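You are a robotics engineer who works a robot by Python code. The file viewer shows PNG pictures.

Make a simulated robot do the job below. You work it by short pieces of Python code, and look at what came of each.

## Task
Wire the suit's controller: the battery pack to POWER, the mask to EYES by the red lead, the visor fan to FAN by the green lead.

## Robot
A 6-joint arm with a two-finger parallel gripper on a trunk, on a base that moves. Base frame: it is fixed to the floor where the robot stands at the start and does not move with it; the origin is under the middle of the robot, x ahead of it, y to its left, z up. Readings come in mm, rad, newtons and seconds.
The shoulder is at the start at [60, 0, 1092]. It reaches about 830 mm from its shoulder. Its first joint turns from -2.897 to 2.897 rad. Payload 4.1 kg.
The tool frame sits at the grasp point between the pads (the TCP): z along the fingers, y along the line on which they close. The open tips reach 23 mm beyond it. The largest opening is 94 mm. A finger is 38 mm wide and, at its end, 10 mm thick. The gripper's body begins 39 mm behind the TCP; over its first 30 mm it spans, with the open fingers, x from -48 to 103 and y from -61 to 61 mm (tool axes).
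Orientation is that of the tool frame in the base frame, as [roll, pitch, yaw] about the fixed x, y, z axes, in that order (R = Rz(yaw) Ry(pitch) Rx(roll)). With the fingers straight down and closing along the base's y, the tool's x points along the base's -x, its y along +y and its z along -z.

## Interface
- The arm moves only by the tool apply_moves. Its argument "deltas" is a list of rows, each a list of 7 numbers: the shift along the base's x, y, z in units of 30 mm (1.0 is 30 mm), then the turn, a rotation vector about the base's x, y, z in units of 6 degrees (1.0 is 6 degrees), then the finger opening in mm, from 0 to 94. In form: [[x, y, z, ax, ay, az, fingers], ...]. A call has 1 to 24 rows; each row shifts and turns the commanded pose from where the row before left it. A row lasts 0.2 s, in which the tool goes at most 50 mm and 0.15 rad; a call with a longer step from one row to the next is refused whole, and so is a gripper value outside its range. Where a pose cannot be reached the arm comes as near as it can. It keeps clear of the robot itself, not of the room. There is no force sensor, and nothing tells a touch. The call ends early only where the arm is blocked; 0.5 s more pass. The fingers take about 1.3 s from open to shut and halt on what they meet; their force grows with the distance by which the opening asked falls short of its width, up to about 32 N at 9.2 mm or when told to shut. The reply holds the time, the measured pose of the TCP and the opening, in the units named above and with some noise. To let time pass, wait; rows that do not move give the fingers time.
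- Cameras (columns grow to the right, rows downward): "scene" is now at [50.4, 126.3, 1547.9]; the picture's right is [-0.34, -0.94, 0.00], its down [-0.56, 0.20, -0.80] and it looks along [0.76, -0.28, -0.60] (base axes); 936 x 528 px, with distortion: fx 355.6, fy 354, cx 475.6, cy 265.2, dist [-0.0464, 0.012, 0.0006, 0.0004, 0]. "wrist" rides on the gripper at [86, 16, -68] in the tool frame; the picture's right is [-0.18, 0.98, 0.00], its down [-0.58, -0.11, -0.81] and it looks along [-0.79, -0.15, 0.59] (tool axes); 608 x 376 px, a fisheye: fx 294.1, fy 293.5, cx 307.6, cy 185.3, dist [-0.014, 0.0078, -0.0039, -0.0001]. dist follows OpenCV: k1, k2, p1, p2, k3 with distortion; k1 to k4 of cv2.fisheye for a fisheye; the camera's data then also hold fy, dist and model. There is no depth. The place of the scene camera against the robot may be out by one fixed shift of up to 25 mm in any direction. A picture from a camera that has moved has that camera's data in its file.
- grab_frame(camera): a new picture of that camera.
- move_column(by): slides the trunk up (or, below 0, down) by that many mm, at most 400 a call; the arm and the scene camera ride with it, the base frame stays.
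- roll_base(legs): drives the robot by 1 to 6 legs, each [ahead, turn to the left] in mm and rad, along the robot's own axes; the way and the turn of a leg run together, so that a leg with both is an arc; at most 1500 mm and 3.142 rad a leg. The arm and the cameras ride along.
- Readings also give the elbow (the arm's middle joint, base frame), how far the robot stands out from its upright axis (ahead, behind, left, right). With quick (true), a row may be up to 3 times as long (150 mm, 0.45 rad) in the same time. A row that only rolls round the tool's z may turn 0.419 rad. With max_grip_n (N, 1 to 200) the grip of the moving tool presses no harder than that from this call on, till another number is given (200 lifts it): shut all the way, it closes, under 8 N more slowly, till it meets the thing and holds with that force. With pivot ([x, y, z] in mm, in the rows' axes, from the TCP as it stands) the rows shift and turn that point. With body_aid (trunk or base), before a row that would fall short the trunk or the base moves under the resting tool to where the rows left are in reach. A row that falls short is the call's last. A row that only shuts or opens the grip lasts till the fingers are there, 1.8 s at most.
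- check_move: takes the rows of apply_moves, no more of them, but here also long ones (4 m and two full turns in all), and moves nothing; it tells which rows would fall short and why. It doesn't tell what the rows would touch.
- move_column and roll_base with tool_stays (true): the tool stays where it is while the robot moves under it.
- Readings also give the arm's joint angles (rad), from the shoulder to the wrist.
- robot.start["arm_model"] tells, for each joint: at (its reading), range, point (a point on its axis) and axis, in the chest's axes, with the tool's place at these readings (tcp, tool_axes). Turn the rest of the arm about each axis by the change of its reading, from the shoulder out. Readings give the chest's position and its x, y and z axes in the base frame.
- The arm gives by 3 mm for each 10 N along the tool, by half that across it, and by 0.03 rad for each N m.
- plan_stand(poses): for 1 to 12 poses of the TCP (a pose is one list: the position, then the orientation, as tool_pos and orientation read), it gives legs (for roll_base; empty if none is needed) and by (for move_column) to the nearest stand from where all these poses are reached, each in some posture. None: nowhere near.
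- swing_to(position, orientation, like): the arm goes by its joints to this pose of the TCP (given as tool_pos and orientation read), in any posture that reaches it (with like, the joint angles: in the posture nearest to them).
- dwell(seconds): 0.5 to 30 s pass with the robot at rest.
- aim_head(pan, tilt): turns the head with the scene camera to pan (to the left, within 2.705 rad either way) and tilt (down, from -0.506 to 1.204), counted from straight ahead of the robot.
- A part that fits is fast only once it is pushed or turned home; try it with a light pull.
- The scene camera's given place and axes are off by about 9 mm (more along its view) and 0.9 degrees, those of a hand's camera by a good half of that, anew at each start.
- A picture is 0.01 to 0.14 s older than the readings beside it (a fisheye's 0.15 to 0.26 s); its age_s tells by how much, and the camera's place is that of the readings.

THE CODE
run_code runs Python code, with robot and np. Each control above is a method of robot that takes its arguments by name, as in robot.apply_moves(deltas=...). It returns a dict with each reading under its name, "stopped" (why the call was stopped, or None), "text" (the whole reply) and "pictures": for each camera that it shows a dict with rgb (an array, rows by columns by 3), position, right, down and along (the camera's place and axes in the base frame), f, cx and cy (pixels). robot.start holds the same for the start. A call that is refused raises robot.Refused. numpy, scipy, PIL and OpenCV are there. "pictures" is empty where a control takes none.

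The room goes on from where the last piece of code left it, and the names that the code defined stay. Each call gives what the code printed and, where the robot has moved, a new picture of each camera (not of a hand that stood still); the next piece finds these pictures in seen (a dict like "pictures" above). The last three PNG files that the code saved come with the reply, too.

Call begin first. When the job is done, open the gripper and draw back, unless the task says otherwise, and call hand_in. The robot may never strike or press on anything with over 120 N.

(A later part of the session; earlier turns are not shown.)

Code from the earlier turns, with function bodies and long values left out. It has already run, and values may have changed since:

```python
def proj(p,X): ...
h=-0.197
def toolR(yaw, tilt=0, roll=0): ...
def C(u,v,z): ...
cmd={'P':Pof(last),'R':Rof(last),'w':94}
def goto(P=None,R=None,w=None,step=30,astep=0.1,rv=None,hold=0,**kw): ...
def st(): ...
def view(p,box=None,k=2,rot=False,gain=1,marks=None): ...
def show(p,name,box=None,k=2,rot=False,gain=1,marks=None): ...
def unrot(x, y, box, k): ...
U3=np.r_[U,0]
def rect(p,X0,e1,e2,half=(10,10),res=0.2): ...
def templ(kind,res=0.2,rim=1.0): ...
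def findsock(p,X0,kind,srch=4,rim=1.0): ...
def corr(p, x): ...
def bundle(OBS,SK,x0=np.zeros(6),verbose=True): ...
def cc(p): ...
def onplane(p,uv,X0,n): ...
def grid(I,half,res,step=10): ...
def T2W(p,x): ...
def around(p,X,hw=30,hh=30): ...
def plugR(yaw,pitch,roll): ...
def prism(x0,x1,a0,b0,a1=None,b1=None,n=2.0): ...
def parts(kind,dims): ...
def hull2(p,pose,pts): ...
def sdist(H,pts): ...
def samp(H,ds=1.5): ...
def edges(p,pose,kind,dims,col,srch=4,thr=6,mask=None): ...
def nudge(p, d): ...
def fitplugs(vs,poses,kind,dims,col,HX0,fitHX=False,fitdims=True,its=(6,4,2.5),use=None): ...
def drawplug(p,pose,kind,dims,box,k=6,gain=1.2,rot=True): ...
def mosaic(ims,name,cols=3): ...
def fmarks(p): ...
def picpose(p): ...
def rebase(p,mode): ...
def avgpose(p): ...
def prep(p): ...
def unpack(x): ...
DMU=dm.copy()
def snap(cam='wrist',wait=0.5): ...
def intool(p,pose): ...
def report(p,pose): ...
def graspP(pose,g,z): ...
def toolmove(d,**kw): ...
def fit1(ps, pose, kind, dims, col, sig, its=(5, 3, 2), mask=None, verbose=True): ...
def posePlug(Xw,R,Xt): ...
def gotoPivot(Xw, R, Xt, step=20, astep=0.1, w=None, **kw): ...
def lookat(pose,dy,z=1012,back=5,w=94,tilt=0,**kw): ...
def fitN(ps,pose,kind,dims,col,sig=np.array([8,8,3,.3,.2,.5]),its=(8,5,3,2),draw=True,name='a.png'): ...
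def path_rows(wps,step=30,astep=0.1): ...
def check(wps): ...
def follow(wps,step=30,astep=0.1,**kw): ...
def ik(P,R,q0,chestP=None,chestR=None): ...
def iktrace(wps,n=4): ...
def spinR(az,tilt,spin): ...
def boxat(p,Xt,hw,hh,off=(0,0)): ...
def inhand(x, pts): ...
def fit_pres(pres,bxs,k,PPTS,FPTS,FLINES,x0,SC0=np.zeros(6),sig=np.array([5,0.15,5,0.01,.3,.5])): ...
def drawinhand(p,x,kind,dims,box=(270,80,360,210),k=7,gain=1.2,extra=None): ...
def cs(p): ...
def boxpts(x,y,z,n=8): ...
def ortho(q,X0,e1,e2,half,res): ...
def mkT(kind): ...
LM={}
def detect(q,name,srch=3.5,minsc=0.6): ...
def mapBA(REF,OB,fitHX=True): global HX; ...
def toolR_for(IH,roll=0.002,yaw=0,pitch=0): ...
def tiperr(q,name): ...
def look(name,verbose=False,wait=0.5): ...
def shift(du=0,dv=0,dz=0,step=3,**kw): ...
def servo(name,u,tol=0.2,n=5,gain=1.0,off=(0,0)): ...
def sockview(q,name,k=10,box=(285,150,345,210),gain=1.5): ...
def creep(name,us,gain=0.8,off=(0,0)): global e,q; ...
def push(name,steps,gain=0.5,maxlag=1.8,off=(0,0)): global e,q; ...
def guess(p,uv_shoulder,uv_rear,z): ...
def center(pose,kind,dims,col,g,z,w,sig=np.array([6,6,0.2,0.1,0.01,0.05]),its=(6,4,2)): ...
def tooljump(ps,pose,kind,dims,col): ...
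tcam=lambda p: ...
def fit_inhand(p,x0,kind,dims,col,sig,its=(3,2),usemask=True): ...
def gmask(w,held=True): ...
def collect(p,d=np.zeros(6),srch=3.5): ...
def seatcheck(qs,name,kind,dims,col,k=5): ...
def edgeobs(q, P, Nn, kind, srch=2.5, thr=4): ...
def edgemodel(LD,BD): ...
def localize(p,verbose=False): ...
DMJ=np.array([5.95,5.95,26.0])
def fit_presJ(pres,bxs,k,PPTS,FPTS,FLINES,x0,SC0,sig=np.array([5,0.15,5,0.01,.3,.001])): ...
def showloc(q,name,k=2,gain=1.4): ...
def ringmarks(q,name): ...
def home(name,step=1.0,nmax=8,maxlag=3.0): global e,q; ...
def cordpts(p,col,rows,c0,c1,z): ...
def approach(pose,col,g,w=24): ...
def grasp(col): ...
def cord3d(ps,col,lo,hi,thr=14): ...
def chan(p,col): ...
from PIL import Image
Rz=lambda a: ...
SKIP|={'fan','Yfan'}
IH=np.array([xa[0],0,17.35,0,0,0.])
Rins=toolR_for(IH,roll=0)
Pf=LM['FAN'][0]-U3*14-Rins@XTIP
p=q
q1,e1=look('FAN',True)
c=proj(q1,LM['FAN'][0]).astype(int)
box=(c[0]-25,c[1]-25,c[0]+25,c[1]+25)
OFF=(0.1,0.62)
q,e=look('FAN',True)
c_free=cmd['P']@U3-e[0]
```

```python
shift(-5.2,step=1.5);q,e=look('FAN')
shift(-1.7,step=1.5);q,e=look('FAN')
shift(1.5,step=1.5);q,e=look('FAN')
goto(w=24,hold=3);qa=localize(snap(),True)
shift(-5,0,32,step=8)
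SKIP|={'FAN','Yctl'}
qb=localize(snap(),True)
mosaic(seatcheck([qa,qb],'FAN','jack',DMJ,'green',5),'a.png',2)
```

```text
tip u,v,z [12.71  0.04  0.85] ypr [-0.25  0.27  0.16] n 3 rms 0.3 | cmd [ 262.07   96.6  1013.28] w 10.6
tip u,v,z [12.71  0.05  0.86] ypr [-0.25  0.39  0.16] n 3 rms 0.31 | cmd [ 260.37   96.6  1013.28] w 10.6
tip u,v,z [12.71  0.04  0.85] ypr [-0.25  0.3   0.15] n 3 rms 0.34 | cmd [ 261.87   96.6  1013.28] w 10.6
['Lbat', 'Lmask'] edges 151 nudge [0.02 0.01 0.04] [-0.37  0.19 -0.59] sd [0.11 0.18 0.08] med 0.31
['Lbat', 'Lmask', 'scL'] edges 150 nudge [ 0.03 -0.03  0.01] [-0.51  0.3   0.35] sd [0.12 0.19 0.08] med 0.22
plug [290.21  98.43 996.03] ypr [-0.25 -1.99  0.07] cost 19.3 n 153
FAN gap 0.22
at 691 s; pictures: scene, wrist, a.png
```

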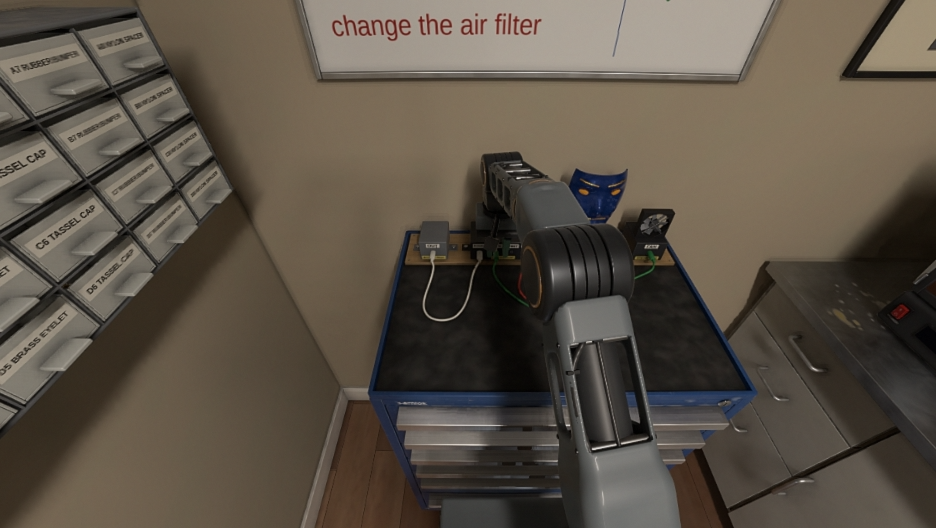

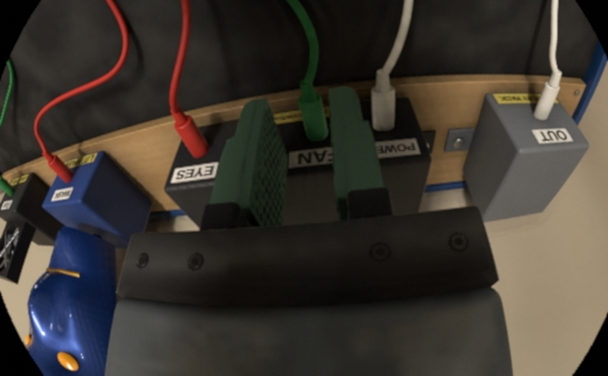

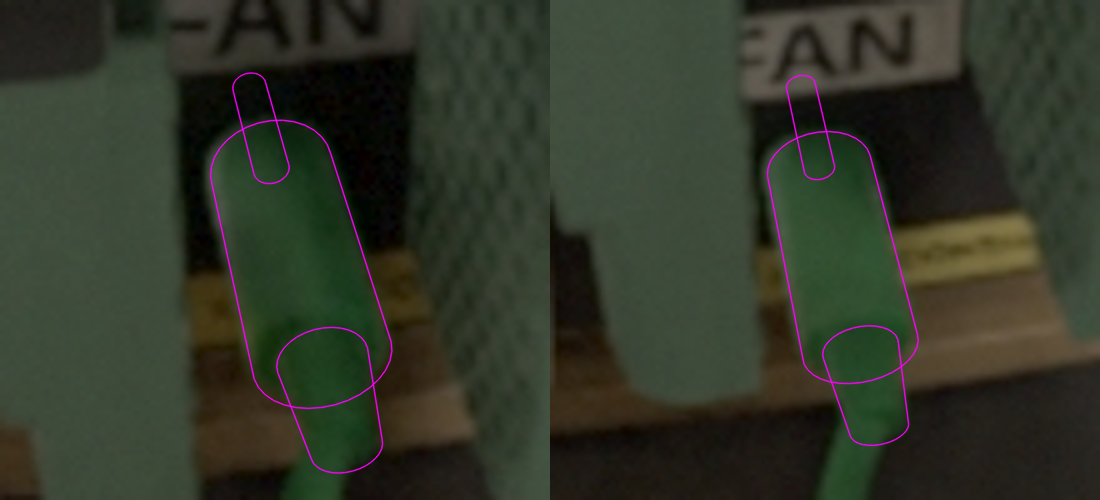

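```python
shift(-25,0,25,step=12)
goto(w=94,hold=2)
Q={}
for v in (190,100,10,-90,-200):
    goto(C(222,v,1068),toolR(h),step=25);Q[v]=localize(snap(),True)
ims=[]
for name,kind,dims,col,vs_ in [('FAN','jack',DMJ,'green',(100,190)),('EYES','jack',DMJ,'red',(10,-90)),('mask','jack',DMJ,'red',(-90,10)),('fan','jack',DMJ,'green',(-200,-90))]:
    try: ims+=seatcheck([Q[v] for v in vs_],name,kind,dims,col,3)
    except Exception as ex: print(name,ex)
mosaic(ims,'a.png',4)
show(Q[190],'b.png',None,2,True,1.4);show(Q[10],'c.png',None,2,True,1.4)
```

```text
['LPOWER', 'Lmask'] edges 79 nudge [-0.02  0.02 -0.05] [0.24 0.35 0.45] sd [0.29 0.15 0.21] med 0.22
['LPOWER', 'LFAN', 'CHEST', 'LCHEST', 'Lbat', 'Lmask', 'scL'] edges 173 nudge [ 0.07 -0.1   0.04] [ 0.18  0.52 -0.56] sd [0.15 0.11 0.12] med 0.25
['CHEST', 'LEYES', 'Lbat', 'Lfan'] edges 127 nudge [-0.02 -0.06 -0.04] [ 0.4   0.87 -0.61] sd [0.16 0.1  0.13] med 0.18
['LPOWER', 'LFAN', 'CHEST', 'LCHEST', 'Lmask'] edges 166 nudge [-0.   -0.18  0.02] [-0.66  0.08  0.44] sd [0.21 0.21 0.16] med 0.23
['LEYES'] edges 89 nudge [-0.   -0.17  0.04] [ 0.28 -1.02 -0.71] sd [0.35 0.36 0.32] med 0.34
plug [292.19  98.16 994.4 ] ypr [0.68 1.94 0.48] cost 16.8 n 73
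FAN gap -1.77
plug [290.91  24.18 995.17] ypr [ 0.09 -0.54 -0.  ] cost 5.3 n 96
EYES gap -0.53
plug [ 290.15 -120.26  994.98] ypr [-0.85 -2.06  0.26] cost 10.0 n 68
mask gap -0.21
plug [ 289.43 -265.91  994.88] ypr [ 1.87  1.63 -0.51] cost 21.9 n 80
fan gap 0.41
at 702 s; pictures: scene, wrist, a.png, b.png, c.png
```

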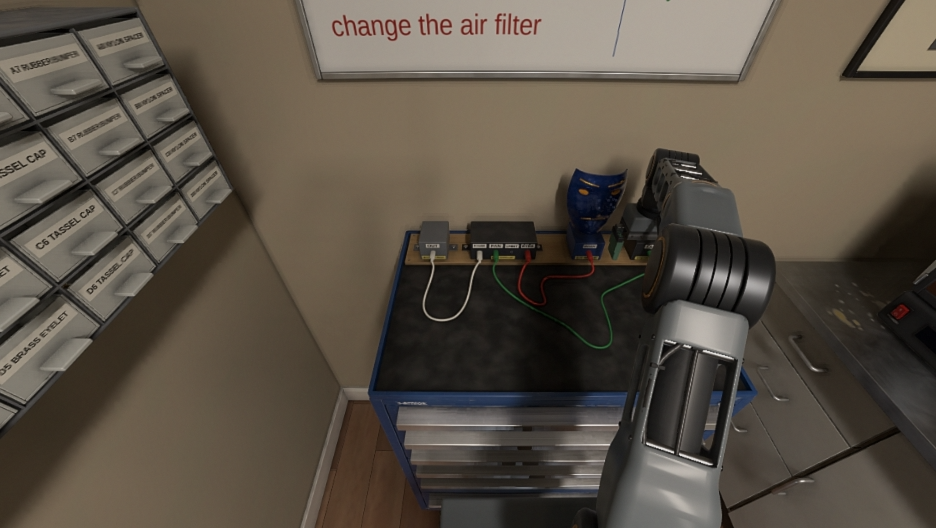

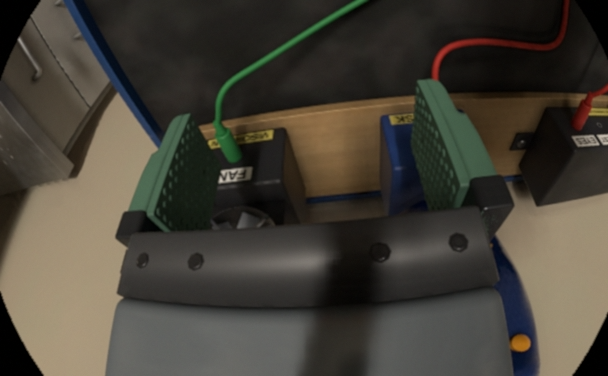

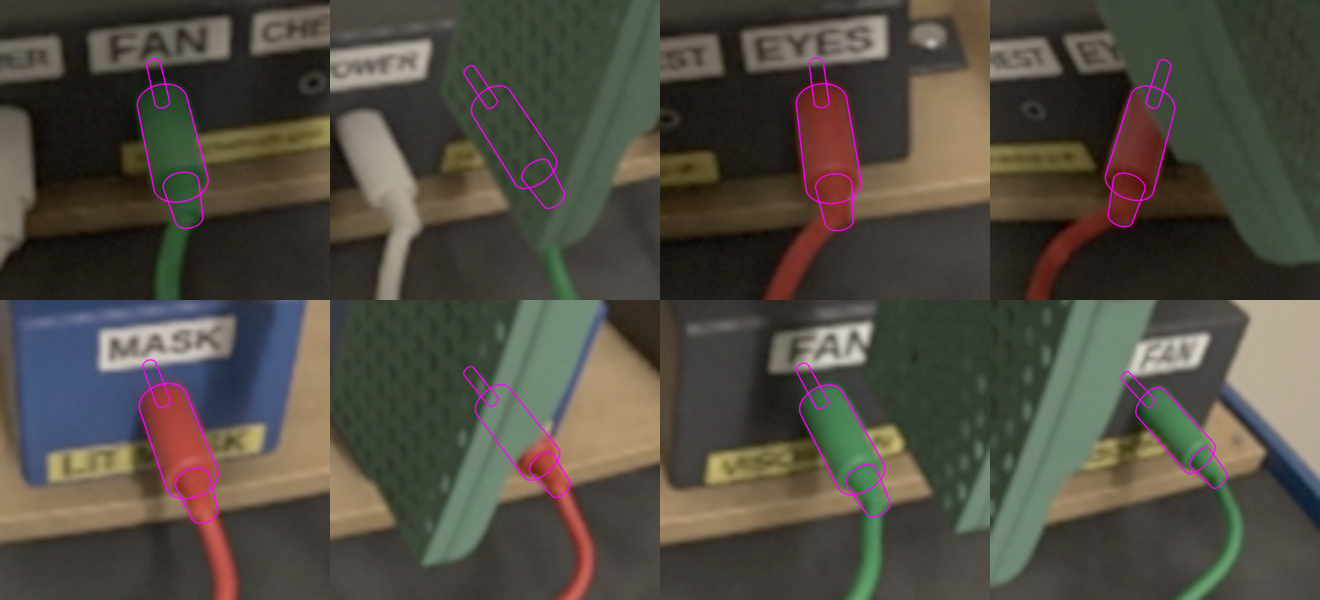

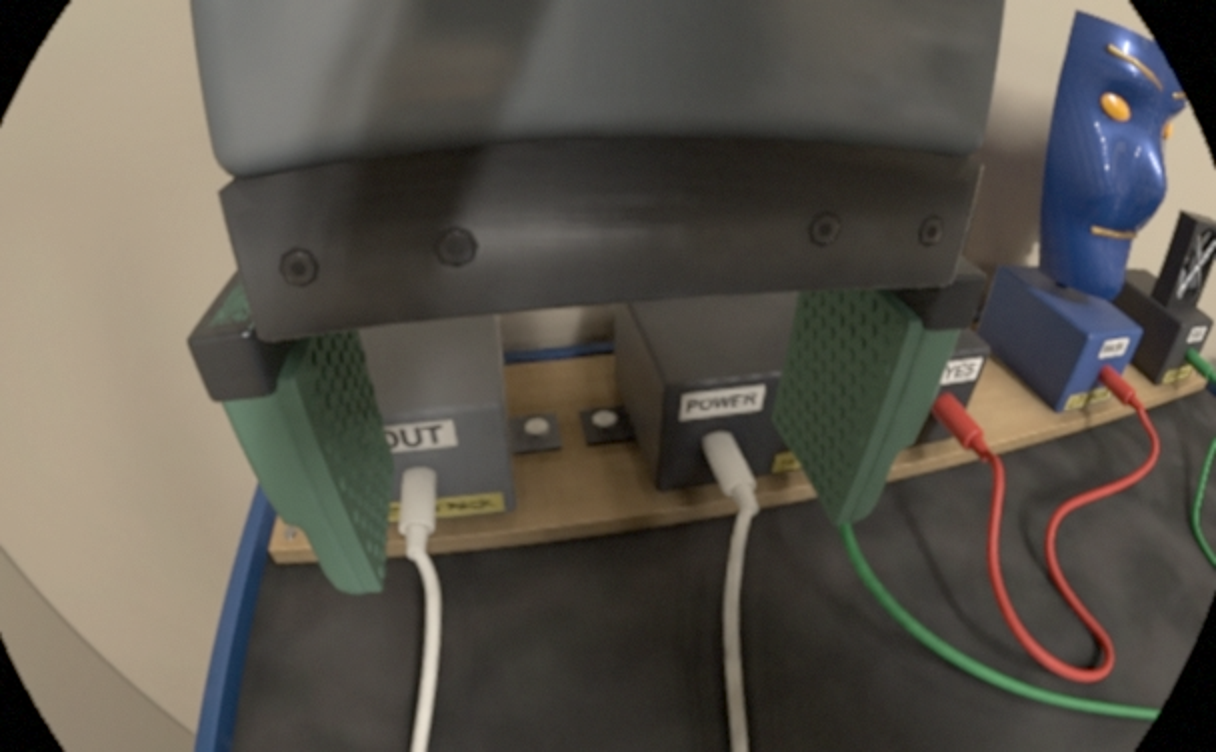

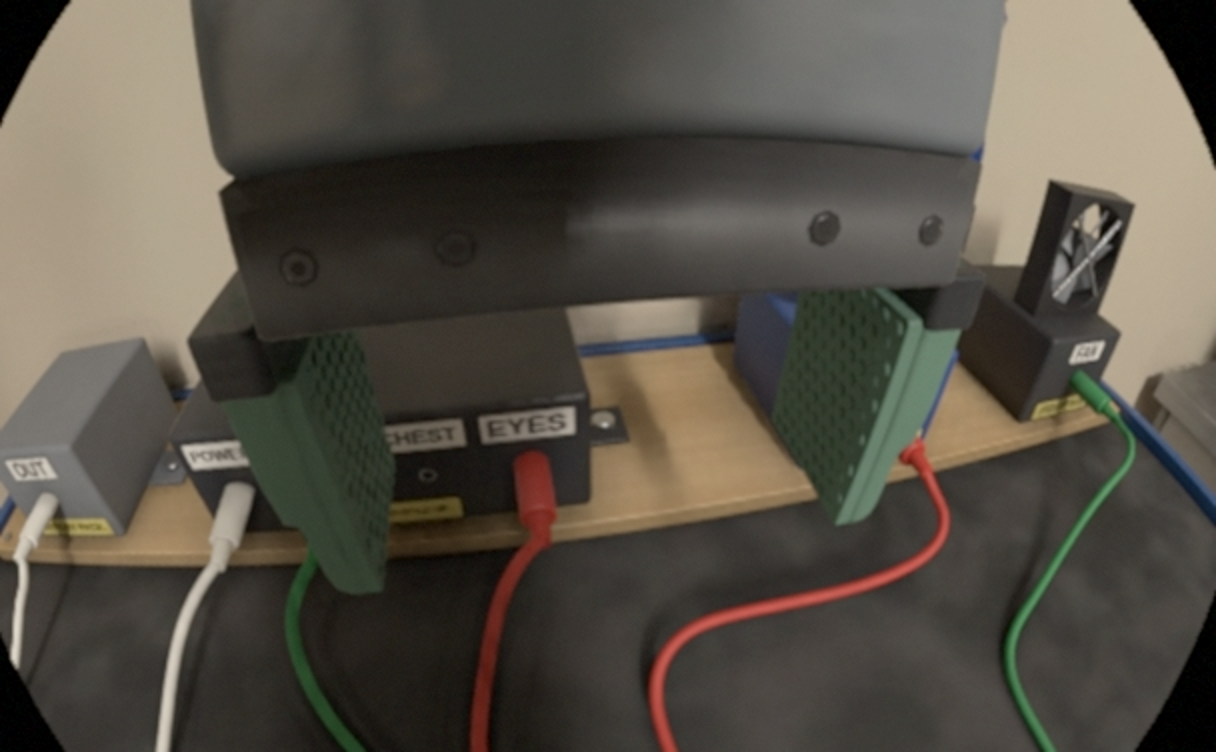

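```python
ims=[]
for name,vs_ in [('POWER',(190,100,10)),('bat',(190,10))]:
    try: ims+=seatcheck([Q[v] for v in vs_],name,'usb',DMU,'white',3)
    except Exception as ex: print(name,repr(ex))
if ims: mosaic(ims,'a.png',3)
follow([(C(170,-210,1120),toolR(h)),(C(40,-290,1200),toolR(h))],step=25);st()
r=robot.dwell(seconds=3)
s=snap('scene');show(s,'b.png',(380,150,770,410),3,gain=1.4)
```

```text
plug [290.69 136.12 995.59] ypr [0.13 0.87 1.3 ] cost 16.4 n 137
POWER gap -0.3
plug [290.19 245.22 995.98] ypr [ 0.53 -2.15 -2.81] cost 7.4 n 80
bat gap 0.36
t 704.8 cab [  41.89 -288.07 1198.9 ] err [ 2.23  1.52 -1.1 ] [ 0.12 -0.43 -0.21] w 93.6 q [0.682, 0.274, 0.0, 1.424, 0.009, 1.438, -0.677]
at 708 s; pictures: scene, wrist, a.png, b.png
```

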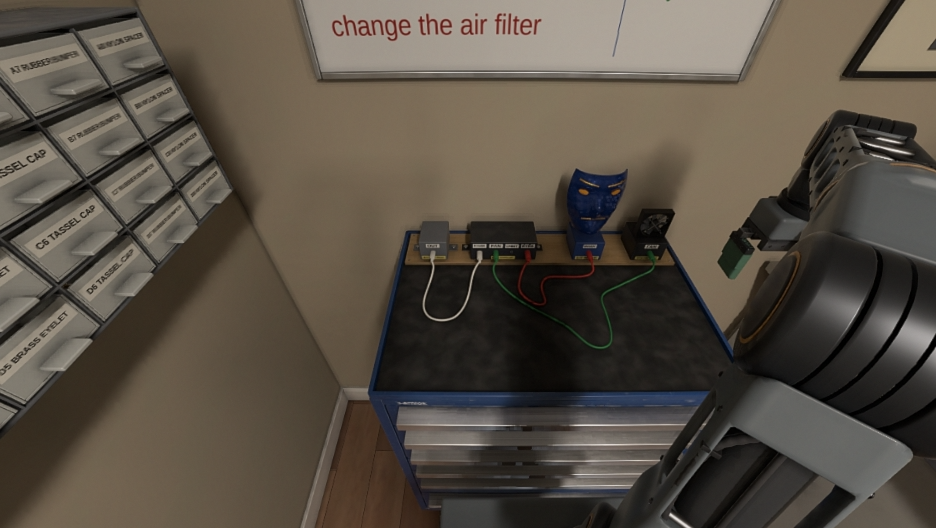

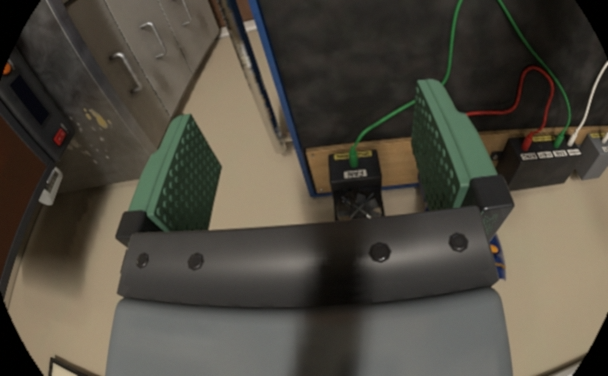

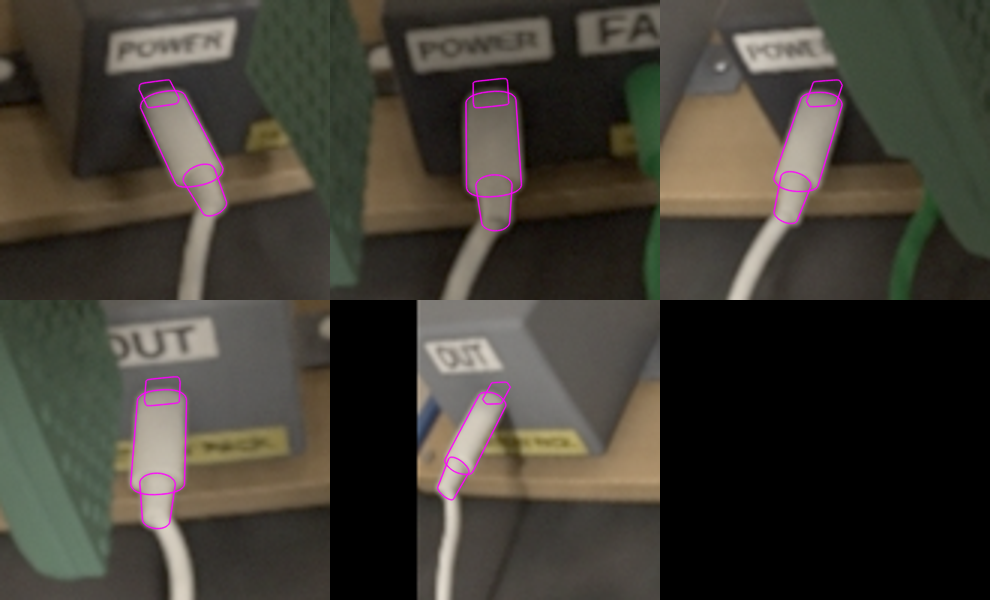

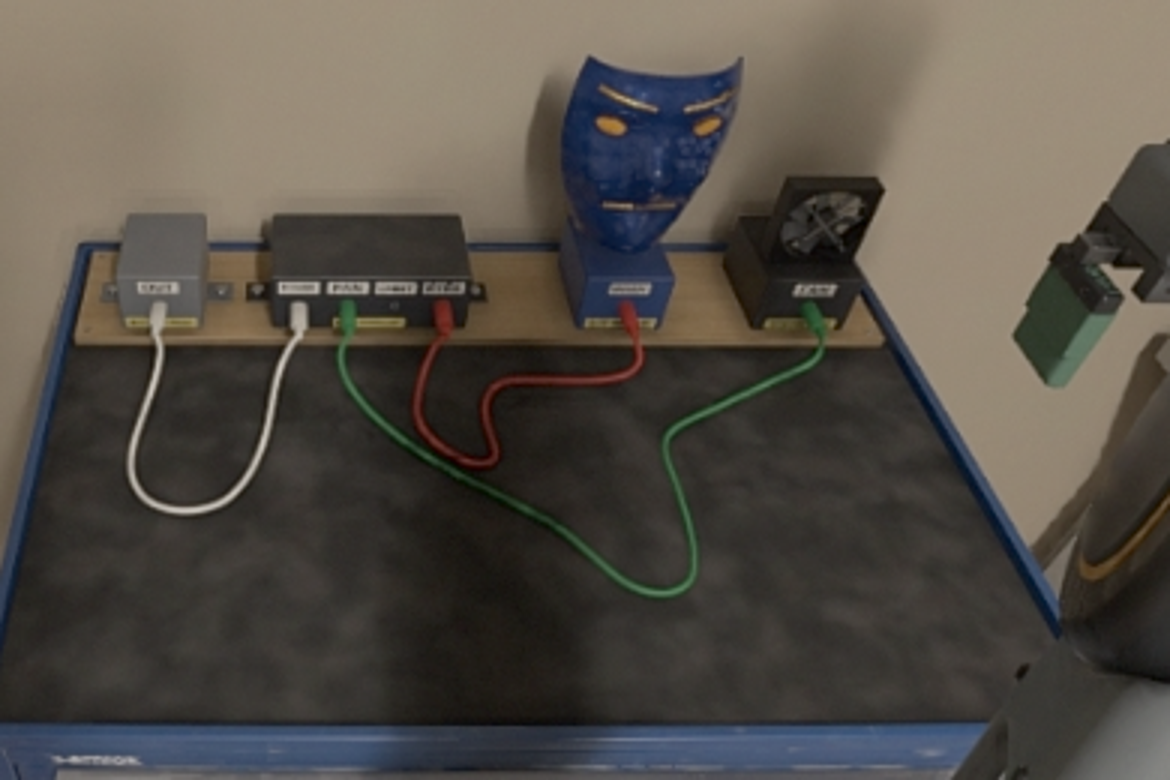

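Request:
hand_in()

```text
Handed in.
```

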